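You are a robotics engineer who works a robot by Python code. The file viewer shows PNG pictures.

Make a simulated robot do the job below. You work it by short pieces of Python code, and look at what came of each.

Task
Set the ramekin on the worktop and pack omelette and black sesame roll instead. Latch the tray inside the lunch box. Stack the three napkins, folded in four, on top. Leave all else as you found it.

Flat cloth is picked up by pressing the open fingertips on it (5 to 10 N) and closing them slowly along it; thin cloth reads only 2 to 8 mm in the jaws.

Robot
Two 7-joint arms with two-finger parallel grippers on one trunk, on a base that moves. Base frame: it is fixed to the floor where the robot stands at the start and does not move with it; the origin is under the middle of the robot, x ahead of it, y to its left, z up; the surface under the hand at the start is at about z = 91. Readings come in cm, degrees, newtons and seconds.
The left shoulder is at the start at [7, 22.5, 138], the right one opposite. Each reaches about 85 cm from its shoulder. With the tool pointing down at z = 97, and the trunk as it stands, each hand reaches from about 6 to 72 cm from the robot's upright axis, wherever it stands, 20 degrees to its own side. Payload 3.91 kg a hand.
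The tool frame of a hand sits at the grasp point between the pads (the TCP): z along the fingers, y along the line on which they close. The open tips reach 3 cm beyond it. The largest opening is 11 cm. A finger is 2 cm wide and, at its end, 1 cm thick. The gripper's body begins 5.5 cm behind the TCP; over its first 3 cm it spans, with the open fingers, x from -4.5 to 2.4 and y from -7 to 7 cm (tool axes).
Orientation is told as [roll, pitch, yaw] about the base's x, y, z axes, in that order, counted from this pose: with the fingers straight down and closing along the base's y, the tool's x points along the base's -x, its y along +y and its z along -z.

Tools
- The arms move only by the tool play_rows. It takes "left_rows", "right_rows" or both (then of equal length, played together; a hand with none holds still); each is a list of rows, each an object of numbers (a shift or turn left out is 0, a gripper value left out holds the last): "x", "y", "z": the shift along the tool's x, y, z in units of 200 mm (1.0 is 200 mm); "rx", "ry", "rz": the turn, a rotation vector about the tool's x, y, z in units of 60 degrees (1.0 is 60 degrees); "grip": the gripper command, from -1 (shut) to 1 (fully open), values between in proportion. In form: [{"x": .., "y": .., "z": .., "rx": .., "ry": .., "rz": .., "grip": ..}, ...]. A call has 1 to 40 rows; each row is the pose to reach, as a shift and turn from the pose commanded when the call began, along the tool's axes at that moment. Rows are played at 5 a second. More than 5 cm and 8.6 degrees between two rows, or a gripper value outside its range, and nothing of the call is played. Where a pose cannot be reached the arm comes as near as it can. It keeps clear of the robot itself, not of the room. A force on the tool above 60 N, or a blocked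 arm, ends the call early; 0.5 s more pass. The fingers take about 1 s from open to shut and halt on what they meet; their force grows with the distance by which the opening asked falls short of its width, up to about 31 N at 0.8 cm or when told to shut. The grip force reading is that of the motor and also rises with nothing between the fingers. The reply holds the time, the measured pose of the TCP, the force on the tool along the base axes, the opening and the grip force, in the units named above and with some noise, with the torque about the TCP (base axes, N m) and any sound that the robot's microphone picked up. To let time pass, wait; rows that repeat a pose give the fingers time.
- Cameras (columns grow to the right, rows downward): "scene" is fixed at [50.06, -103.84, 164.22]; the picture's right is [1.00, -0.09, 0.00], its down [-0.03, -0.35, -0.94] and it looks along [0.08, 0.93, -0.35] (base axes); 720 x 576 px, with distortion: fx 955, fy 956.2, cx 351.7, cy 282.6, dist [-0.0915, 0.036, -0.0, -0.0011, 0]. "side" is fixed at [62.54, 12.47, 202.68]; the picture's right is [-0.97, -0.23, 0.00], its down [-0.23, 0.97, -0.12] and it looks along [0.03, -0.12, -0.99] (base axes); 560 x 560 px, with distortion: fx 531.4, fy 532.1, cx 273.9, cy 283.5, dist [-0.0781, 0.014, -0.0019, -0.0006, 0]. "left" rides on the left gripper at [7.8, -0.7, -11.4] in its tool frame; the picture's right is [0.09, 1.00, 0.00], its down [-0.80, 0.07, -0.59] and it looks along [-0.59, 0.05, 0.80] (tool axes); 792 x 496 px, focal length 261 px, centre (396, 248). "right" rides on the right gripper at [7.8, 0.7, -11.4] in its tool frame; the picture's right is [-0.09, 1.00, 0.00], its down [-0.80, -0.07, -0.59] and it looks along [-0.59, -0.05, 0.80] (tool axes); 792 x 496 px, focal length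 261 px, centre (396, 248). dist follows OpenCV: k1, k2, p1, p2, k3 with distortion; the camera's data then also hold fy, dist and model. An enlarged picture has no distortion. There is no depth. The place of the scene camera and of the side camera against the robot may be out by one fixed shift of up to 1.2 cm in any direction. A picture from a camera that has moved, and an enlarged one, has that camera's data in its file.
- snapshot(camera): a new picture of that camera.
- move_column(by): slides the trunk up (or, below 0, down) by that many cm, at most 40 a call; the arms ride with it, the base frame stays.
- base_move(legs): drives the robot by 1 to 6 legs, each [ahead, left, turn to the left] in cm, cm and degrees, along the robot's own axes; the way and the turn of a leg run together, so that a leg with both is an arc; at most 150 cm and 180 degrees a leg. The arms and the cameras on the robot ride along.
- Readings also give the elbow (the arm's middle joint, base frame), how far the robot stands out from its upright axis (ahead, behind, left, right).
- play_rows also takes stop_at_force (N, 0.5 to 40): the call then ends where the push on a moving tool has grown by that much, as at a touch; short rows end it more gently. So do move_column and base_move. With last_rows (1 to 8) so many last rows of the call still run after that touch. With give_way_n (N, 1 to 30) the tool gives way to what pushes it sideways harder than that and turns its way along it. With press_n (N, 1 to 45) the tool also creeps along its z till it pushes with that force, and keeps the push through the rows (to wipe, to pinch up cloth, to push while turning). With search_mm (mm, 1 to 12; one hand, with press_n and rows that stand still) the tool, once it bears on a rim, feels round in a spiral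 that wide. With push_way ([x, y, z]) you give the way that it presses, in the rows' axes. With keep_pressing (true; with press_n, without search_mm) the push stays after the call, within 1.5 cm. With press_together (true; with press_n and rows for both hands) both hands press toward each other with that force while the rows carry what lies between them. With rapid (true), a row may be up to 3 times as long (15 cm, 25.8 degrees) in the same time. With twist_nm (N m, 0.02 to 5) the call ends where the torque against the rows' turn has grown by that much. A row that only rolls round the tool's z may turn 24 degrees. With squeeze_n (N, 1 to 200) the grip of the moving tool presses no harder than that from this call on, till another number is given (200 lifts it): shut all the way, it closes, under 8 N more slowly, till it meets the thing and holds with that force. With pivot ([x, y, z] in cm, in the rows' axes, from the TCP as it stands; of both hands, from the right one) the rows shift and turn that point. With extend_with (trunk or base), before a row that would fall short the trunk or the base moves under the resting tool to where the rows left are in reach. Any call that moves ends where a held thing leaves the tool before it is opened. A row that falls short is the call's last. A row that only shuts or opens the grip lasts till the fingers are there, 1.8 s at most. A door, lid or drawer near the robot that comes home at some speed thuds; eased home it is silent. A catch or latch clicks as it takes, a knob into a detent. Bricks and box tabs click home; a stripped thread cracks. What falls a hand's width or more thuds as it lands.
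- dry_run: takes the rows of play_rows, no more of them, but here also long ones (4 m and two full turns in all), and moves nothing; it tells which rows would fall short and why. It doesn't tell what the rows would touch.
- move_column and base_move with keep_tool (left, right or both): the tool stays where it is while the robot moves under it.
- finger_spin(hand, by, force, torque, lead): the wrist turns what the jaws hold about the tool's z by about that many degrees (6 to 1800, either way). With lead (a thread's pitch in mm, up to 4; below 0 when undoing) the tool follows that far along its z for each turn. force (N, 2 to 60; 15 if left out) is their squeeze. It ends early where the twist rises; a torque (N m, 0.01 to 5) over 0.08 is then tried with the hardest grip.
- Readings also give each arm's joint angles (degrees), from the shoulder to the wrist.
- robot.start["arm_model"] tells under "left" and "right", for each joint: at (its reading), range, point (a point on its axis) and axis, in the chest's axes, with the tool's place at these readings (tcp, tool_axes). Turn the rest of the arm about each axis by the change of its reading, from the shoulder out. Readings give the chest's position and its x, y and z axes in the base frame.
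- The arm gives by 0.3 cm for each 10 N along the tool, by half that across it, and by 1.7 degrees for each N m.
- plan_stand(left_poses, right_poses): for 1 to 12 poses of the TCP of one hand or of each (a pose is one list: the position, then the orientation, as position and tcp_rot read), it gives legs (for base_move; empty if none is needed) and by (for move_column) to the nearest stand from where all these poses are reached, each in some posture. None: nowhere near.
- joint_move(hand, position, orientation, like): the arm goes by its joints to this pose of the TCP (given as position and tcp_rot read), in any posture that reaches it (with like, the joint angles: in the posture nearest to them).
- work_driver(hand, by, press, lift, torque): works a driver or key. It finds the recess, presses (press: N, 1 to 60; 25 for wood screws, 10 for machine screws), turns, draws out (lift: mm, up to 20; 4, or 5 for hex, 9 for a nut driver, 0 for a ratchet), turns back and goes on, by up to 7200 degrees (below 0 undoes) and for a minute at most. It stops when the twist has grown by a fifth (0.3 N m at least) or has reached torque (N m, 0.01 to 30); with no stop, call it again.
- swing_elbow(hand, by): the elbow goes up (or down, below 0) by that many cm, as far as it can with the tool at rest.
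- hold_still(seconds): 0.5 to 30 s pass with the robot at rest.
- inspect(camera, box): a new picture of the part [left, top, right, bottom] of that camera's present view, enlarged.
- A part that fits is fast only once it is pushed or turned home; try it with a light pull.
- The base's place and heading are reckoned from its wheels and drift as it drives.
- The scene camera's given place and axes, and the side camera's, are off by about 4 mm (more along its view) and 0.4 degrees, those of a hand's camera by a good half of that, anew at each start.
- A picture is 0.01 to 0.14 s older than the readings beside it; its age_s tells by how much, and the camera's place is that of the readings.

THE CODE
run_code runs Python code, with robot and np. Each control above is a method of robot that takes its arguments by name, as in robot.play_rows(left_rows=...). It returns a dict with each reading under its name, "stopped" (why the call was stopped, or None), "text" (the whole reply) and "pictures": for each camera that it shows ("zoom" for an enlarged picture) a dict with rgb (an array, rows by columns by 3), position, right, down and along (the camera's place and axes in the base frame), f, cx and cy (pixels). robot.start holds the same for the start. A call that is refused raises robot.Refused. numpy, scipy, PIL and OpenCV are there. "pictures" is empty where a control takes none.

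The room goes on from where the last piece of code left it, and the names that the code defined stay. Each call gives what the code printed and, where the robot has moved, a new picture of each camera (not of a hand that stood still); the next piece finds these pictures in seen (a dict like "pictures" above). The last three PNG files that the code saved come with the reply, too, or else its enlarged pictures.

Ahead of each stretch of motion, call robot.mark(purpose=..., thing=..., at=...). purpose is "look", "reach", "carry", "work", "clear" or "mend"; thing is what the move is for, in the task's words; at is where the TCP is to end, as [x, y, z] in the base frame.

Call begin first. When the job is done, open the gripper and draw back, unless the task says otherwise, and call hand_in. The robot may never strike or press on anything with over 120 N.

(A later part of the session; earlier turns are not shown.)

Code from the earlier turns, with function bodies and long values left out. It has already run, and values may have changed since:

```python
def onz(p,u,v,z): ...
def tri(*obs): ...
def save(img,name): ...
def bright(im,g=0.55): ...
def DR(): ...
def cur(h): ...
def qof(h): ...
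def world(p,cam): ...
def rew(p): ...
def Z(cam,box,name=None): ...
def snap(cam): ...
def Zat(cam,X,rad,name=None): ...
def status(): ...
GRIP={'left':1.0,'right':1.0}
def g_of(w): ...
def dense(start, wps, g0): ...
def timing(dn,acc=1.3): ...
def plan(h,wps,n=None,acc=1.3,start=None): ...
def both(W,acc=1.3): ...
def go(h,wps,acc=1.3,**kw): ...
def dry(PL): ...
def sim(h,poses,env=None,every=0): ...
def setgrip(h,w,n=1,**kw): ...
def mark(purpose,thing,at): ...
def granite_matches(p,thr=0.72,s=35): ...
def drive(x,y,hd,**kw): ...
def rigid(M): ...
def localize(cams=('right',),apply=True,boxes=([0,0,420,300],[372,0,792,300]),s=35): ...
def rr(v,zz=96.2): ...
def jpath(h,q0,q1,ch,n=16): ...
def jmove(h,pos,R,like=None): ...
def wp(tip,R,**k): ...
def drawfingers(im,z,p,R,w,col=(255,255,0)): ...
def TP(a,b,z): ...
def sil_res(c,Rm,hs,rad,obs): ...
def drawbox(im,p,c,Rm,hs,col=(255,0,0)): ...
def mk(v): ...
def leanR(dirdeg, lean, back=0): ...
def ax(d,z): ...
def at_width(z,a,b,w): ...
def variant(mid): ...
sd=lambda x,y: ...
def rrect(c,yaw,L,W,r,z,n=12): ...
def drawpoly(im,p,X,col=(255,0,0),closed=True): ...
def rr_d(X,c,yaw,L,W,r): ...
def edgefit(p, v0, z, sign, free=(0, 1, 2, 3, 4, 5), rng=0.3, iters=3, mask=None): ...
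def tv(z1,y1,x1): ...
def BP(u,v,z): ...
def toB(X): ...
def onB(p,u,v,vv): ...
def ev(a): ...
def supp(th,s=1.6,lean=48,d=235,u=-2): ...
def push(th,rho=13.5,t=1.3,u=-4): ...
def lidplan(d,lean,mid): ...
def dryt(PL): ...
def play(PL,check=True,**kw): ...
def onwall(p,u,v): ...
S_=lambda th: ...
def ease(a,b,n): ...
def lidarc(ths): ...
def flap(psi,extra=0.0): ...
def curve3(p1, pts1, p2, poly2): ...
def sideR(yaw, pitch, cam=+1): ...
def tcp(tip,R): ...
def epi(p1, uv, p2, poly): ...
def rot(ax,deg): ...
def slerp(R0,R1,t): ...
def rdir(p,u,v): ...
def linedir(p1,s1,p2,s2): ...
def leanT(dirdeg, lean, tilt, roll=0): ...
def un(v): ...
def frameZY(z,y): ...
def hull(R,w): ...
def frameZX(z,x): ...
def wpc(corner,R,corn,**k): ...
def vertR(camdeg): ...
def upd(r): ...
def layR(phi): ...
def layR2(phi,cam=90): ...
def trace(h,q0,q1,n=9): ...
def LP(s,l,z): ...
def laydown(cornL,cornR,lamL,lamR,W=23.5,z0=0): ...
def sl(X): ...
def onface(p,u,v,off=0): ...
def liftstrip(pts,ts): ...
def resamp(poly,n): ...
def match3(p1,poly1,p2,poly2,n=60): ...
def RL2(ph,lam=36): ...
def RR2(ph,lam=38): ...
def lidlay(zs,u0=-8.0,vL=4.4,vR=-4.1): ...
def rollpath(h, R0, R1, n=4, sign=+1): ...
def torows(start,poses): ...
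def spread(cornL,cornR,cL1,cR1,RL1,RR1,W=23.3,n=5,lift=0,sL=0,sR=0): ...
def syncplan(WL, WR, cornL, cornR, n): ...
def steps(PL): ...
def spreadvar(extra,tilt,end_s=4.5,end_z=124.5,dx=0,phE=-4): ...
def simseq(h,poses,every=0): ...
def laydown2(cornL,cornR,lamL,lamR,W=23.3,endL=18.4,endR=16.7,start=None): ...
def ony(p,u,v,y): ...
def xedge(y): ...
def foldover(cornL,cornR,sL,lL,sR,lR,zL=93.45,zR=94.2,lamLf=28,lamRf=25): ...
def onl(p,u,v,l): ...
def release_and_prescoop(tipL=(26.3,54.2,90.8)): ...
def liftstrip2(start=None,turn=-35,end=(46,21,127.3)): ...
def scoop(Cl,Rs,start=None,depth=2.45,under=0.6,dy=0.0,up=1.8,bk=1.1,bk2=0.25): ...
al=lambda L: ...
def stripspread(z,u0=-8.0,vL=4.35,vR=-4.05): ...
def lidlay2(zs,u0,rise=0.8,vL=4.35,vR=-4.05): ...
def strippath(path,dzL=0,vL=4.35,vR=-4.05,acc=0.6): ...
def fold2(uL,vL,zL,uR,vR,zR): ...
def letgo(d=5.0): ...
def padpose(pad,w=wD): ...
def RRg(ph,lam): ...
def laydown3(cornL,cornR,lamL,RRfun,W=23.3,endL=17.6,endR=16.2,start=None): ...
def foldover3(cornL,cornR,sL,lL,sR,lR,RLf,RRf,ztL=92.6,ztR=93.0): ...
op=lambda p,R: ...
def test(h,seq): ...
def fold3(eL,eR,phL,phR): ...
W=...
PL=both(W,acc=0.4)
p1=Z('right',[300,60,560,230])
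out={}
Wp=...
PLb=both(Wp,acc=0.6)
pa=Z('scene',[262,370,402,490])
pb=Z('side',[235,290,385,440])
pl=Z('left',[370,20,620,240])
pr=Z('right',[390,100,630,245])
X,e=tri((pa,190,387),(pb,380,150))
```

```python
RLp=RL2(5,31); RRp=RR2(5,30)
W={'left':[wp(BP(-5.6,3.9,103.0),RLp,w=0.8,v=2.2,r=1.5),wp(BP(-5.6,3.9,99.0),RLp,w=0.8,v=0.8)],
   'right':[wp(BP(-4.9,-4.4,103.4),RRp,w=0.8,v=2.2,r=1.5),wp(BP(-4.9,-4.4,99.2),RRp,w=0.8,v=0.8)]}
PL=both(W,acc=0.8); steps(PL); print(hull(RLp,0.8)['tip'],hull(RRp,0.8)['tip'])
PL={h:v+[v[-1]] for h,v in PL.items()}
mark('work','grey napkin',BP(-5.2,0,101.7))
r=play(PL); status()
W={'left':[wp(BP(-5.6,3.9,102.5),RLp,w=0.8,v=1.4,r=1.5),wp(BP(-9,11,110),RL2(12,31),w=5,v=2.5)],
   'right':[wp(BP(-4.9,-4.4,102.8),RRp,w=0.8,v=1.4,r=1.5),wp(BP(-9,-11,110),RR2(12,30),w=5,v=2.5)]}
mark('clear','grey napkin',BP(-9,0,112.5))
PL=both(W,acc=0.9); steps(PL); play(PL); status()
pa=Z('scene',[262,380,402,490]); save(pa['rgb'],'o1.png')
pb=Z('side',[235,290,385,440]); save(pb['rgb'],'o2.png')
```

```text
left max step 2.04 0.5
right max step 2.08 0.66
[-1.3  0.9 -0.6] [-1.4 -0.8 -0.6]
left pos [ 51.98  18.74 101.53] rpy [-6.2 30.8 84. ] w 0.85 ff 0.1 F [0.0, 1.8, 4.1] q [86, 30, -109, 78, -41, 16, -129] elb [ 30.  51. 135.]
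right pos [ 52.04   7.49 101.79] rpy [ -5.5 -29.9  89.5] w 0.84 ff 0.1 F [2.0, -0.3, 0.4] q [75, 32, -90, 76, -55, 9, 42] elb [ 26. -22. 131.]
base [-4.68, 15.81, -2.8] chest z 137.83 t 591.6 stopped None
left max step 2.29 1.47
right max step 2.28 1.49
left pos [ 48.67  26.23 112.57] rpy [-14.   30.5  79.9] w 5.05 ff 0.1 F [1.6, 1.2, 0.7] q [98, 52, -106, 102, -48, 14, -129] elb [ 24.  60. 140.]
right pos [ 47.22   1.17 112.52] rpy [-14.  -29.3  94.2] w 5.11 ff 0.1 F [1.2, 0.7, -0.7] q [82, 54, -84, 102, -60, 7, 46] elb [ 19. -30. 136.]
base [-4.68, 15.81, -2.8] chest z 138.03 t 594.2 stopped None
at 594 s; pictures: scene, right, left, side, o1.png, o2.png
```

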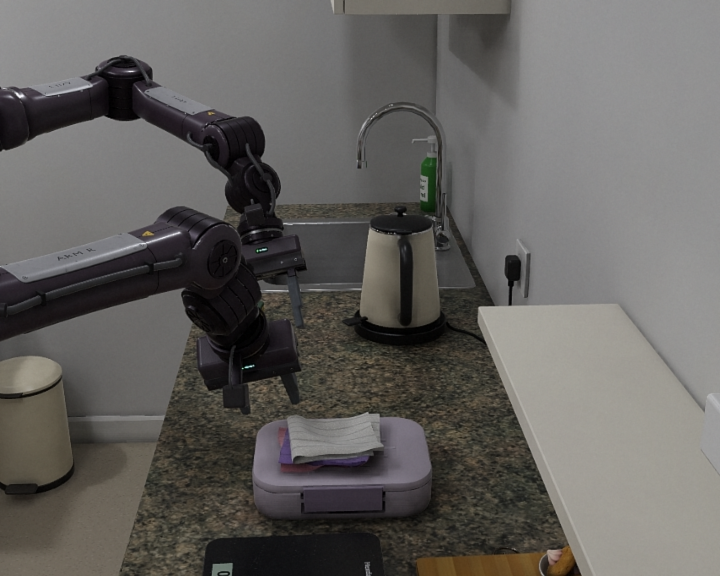

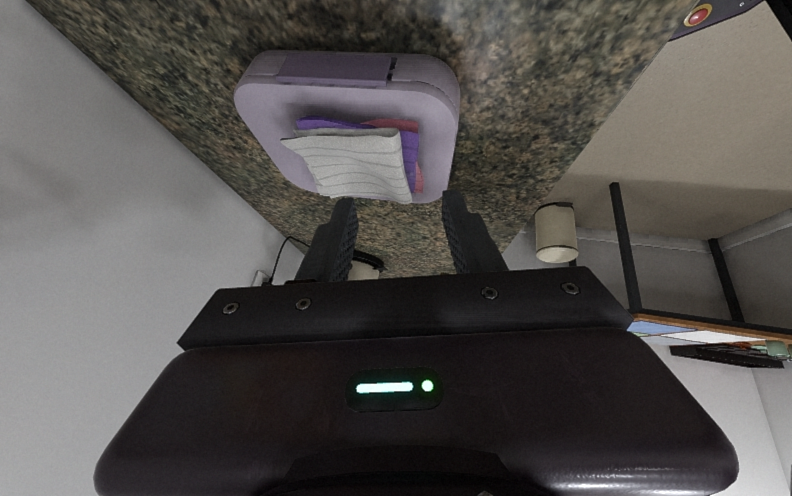

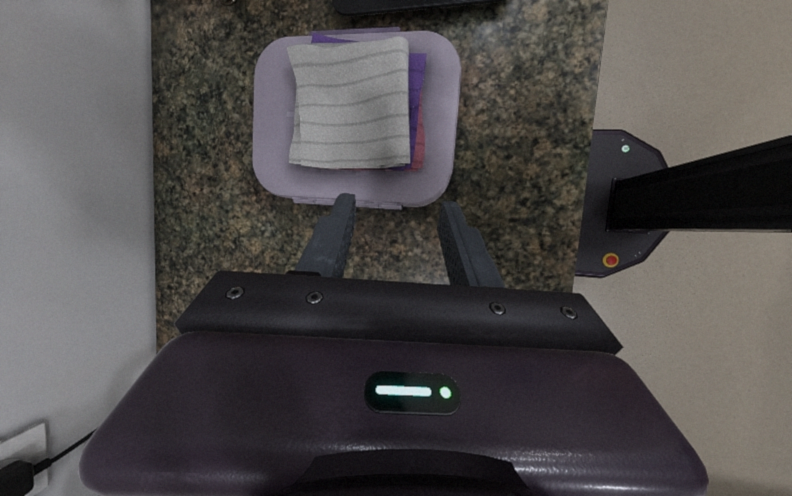

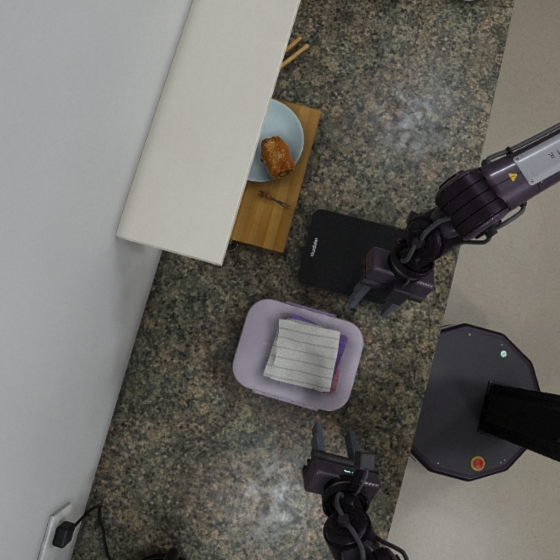

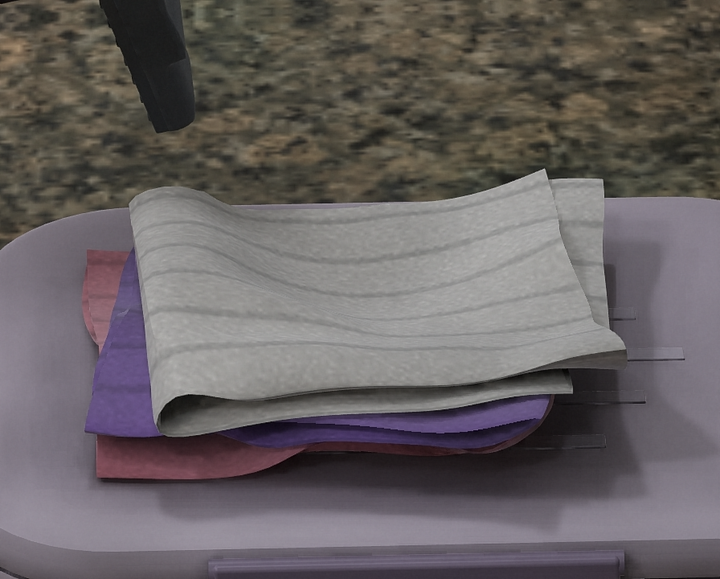

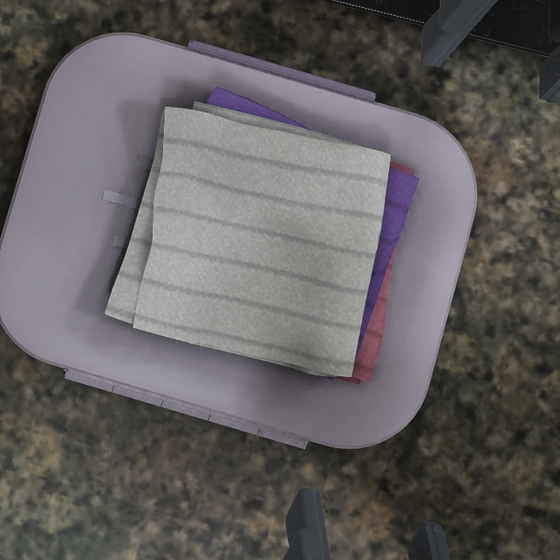

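```python
s0=robot.start['pictures']
s1=snap('scene'); s2=snap('side')
save(np.hstack([s0['scene']['rgb'],s1['rgb']]),'o1.png')
save(np.hstack([s0['side']['rgb'],s2['rgb']]),'o2.png')
save(bright(Z('scene',[190,440,450,576])['rgb']),'o3.png')
```

```text
at 594 s; pictures: o1.png, o2.png, o3.png
```

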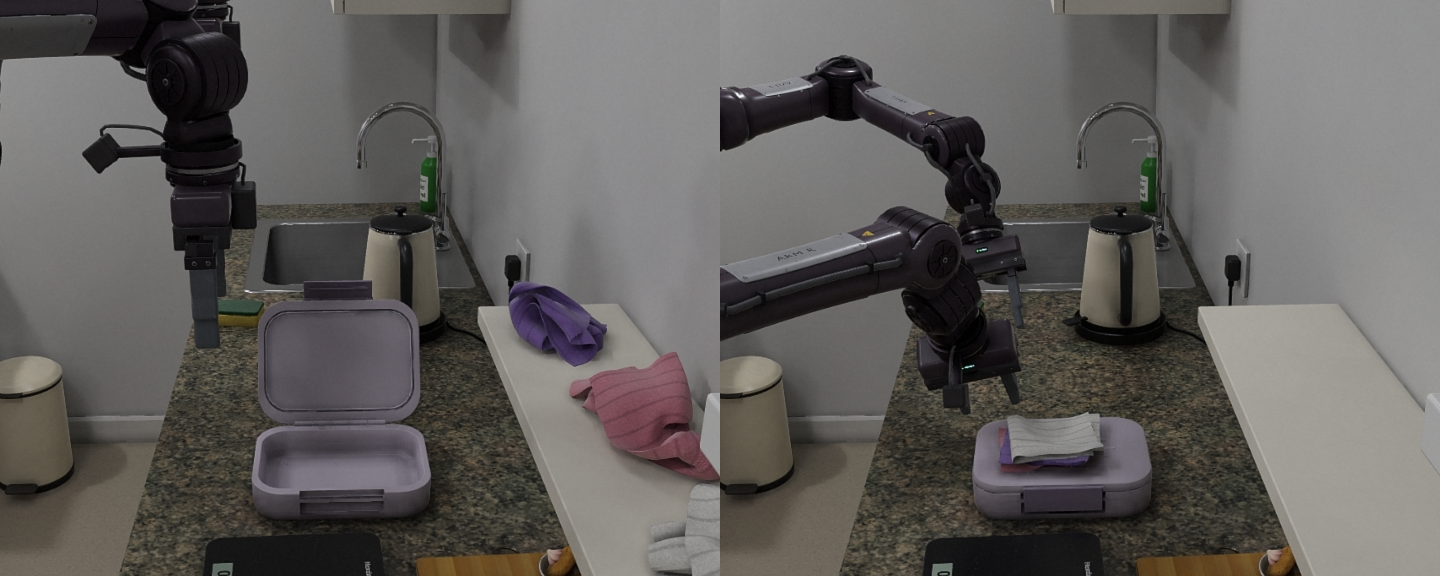

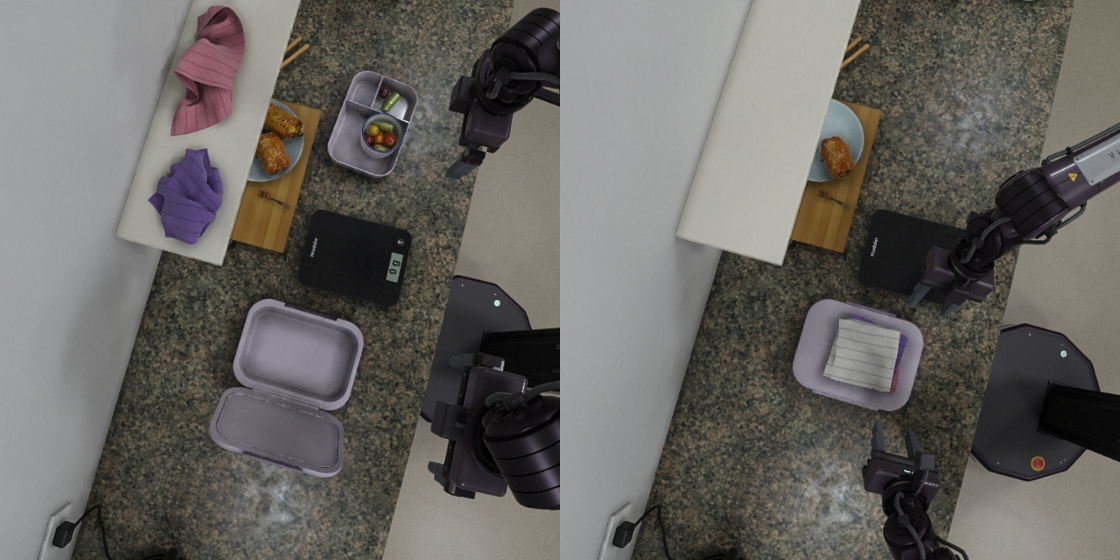

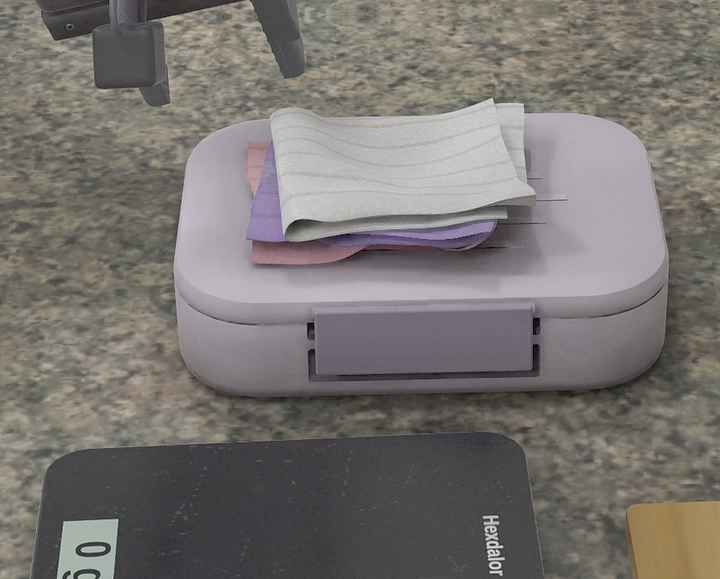

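```python
W={'left':[wp(BP(-19,19,118),RL2(15,25),w=11,v=2.6)],'right':[wp(BP(-19,-19,118),RR2(15,25),w=11,v=2.6)]}
PL=both(W,acc=0.9); steps(PL); sim('left',PL['left']); sim('right',PL['right'])
mark('clear','napkins and lunch box',BP(-19,0,121))
play(PL); status()
save(bright(Z('side',[420,0,520,60])['rgb']),'o1.png')
save(Z('scene',[240,385,445,530])['rgb'],'o2.png')
```

```text
left max step 2.31 1.06
right max step 2.32 0.89
sim left 9 rows; end q [ 112.   75. -102.  127.  -65.   14. -127.] maxerr 0.01 clear (20.7, 'box', 'body', 0)
sim right 9 rows; end q [ 90.  78. -77. 128. -71.  12.  52.] maxerr 0.01 clear (19.8, 'shelf', 'body', 0)
left pos [ 38.87  34.33 120.63] rpy [-16.2  24.2  80.1] w 10.77 ff 0.0 F [1.4, 0.6, 0.1] q [111, 75, -100, 126, -66, 14, -127] elb [ 13.  67. 141.]
right pos [ 36.7   -6.07 120.68] rpy [-16.4 -23.9  93.9] w 10.81 ff 0.1 F [1.3, 0.0, -2.4] q [89, 77, -76, 128, -72, 12, 52] elb [  8. -36. 138.]
base [-4.68, 15.81, -2.8] chest z 138.03 t 596.9 stopped None
at 597 s; pictures: scene, right, left, side, o1.png, o2.png
```

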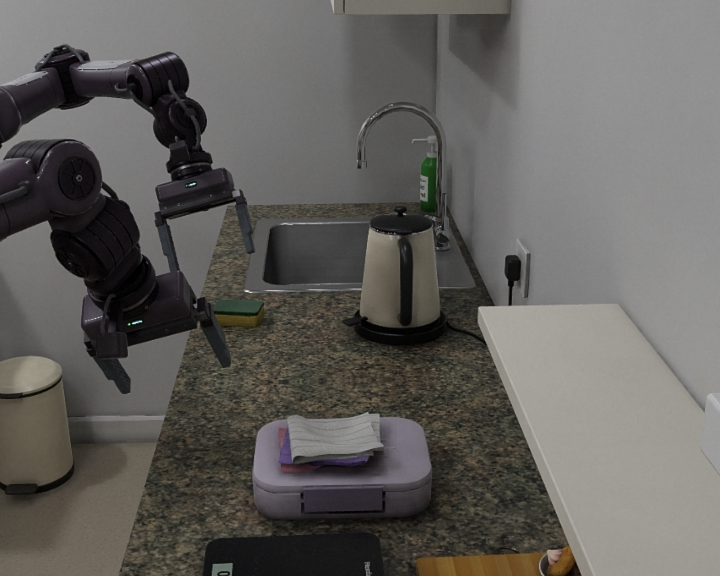

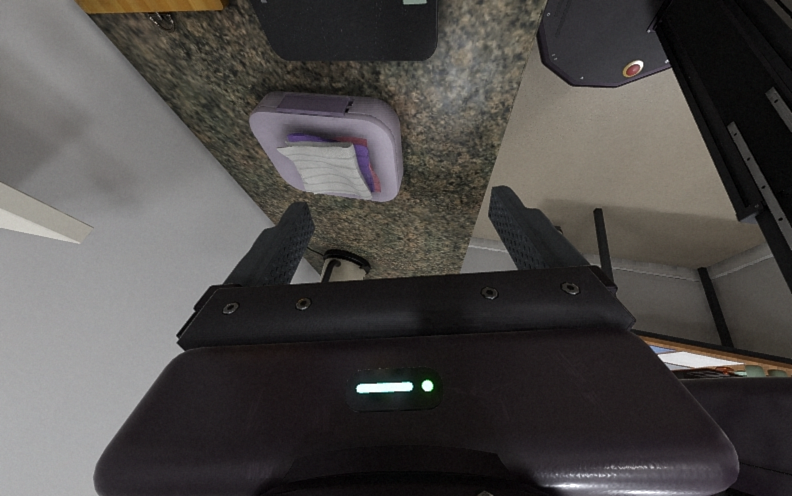

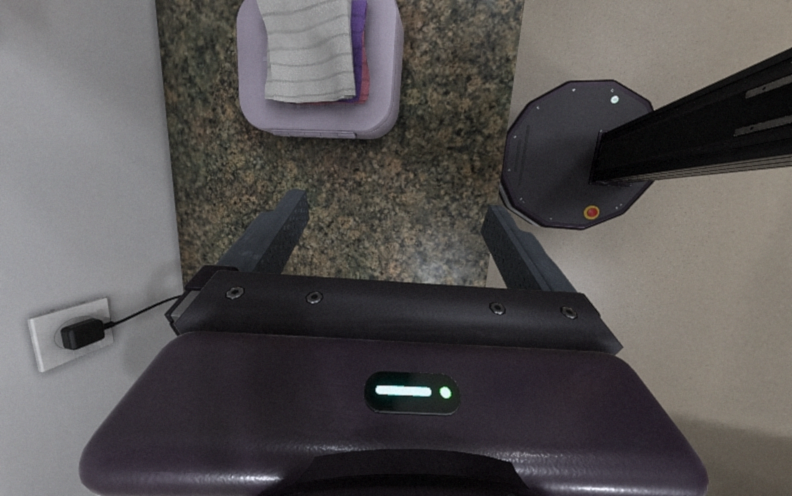

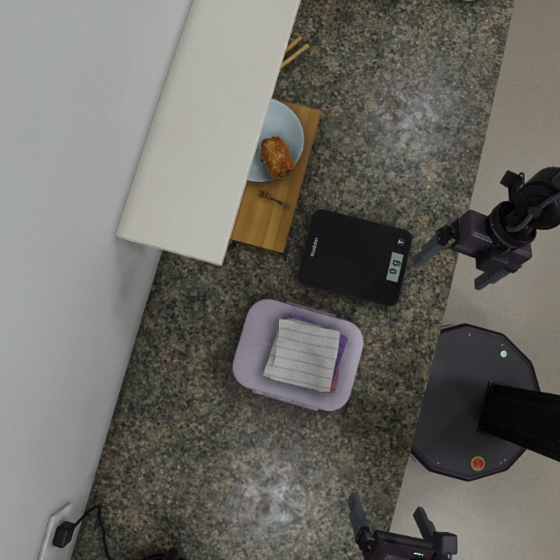

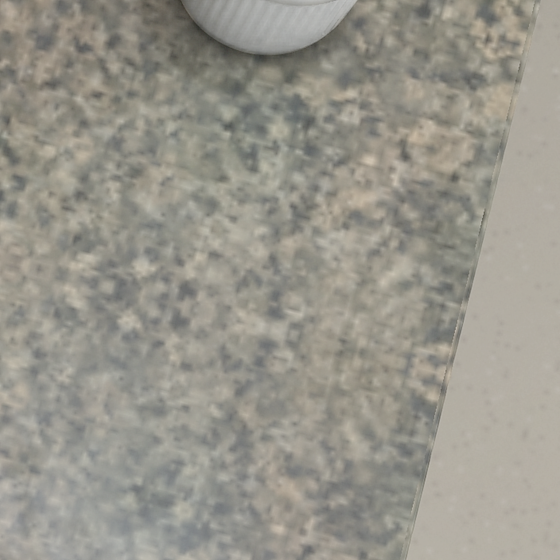

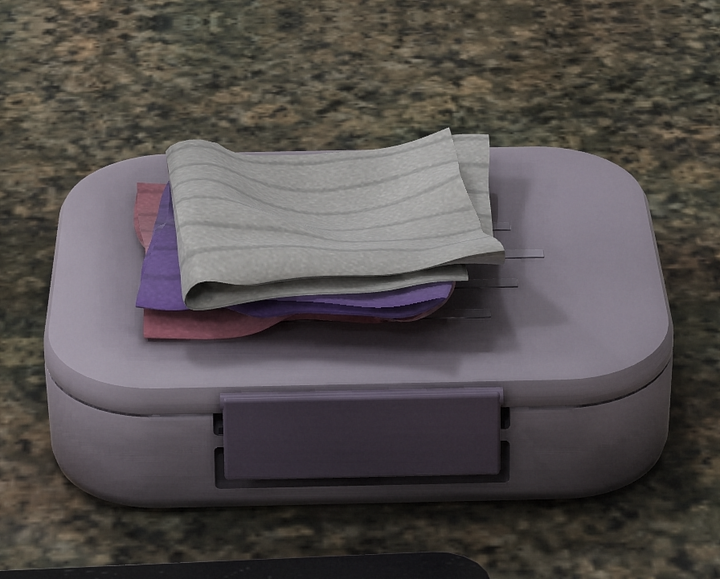

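Request:
hand_in()

```text
Handed in.
```

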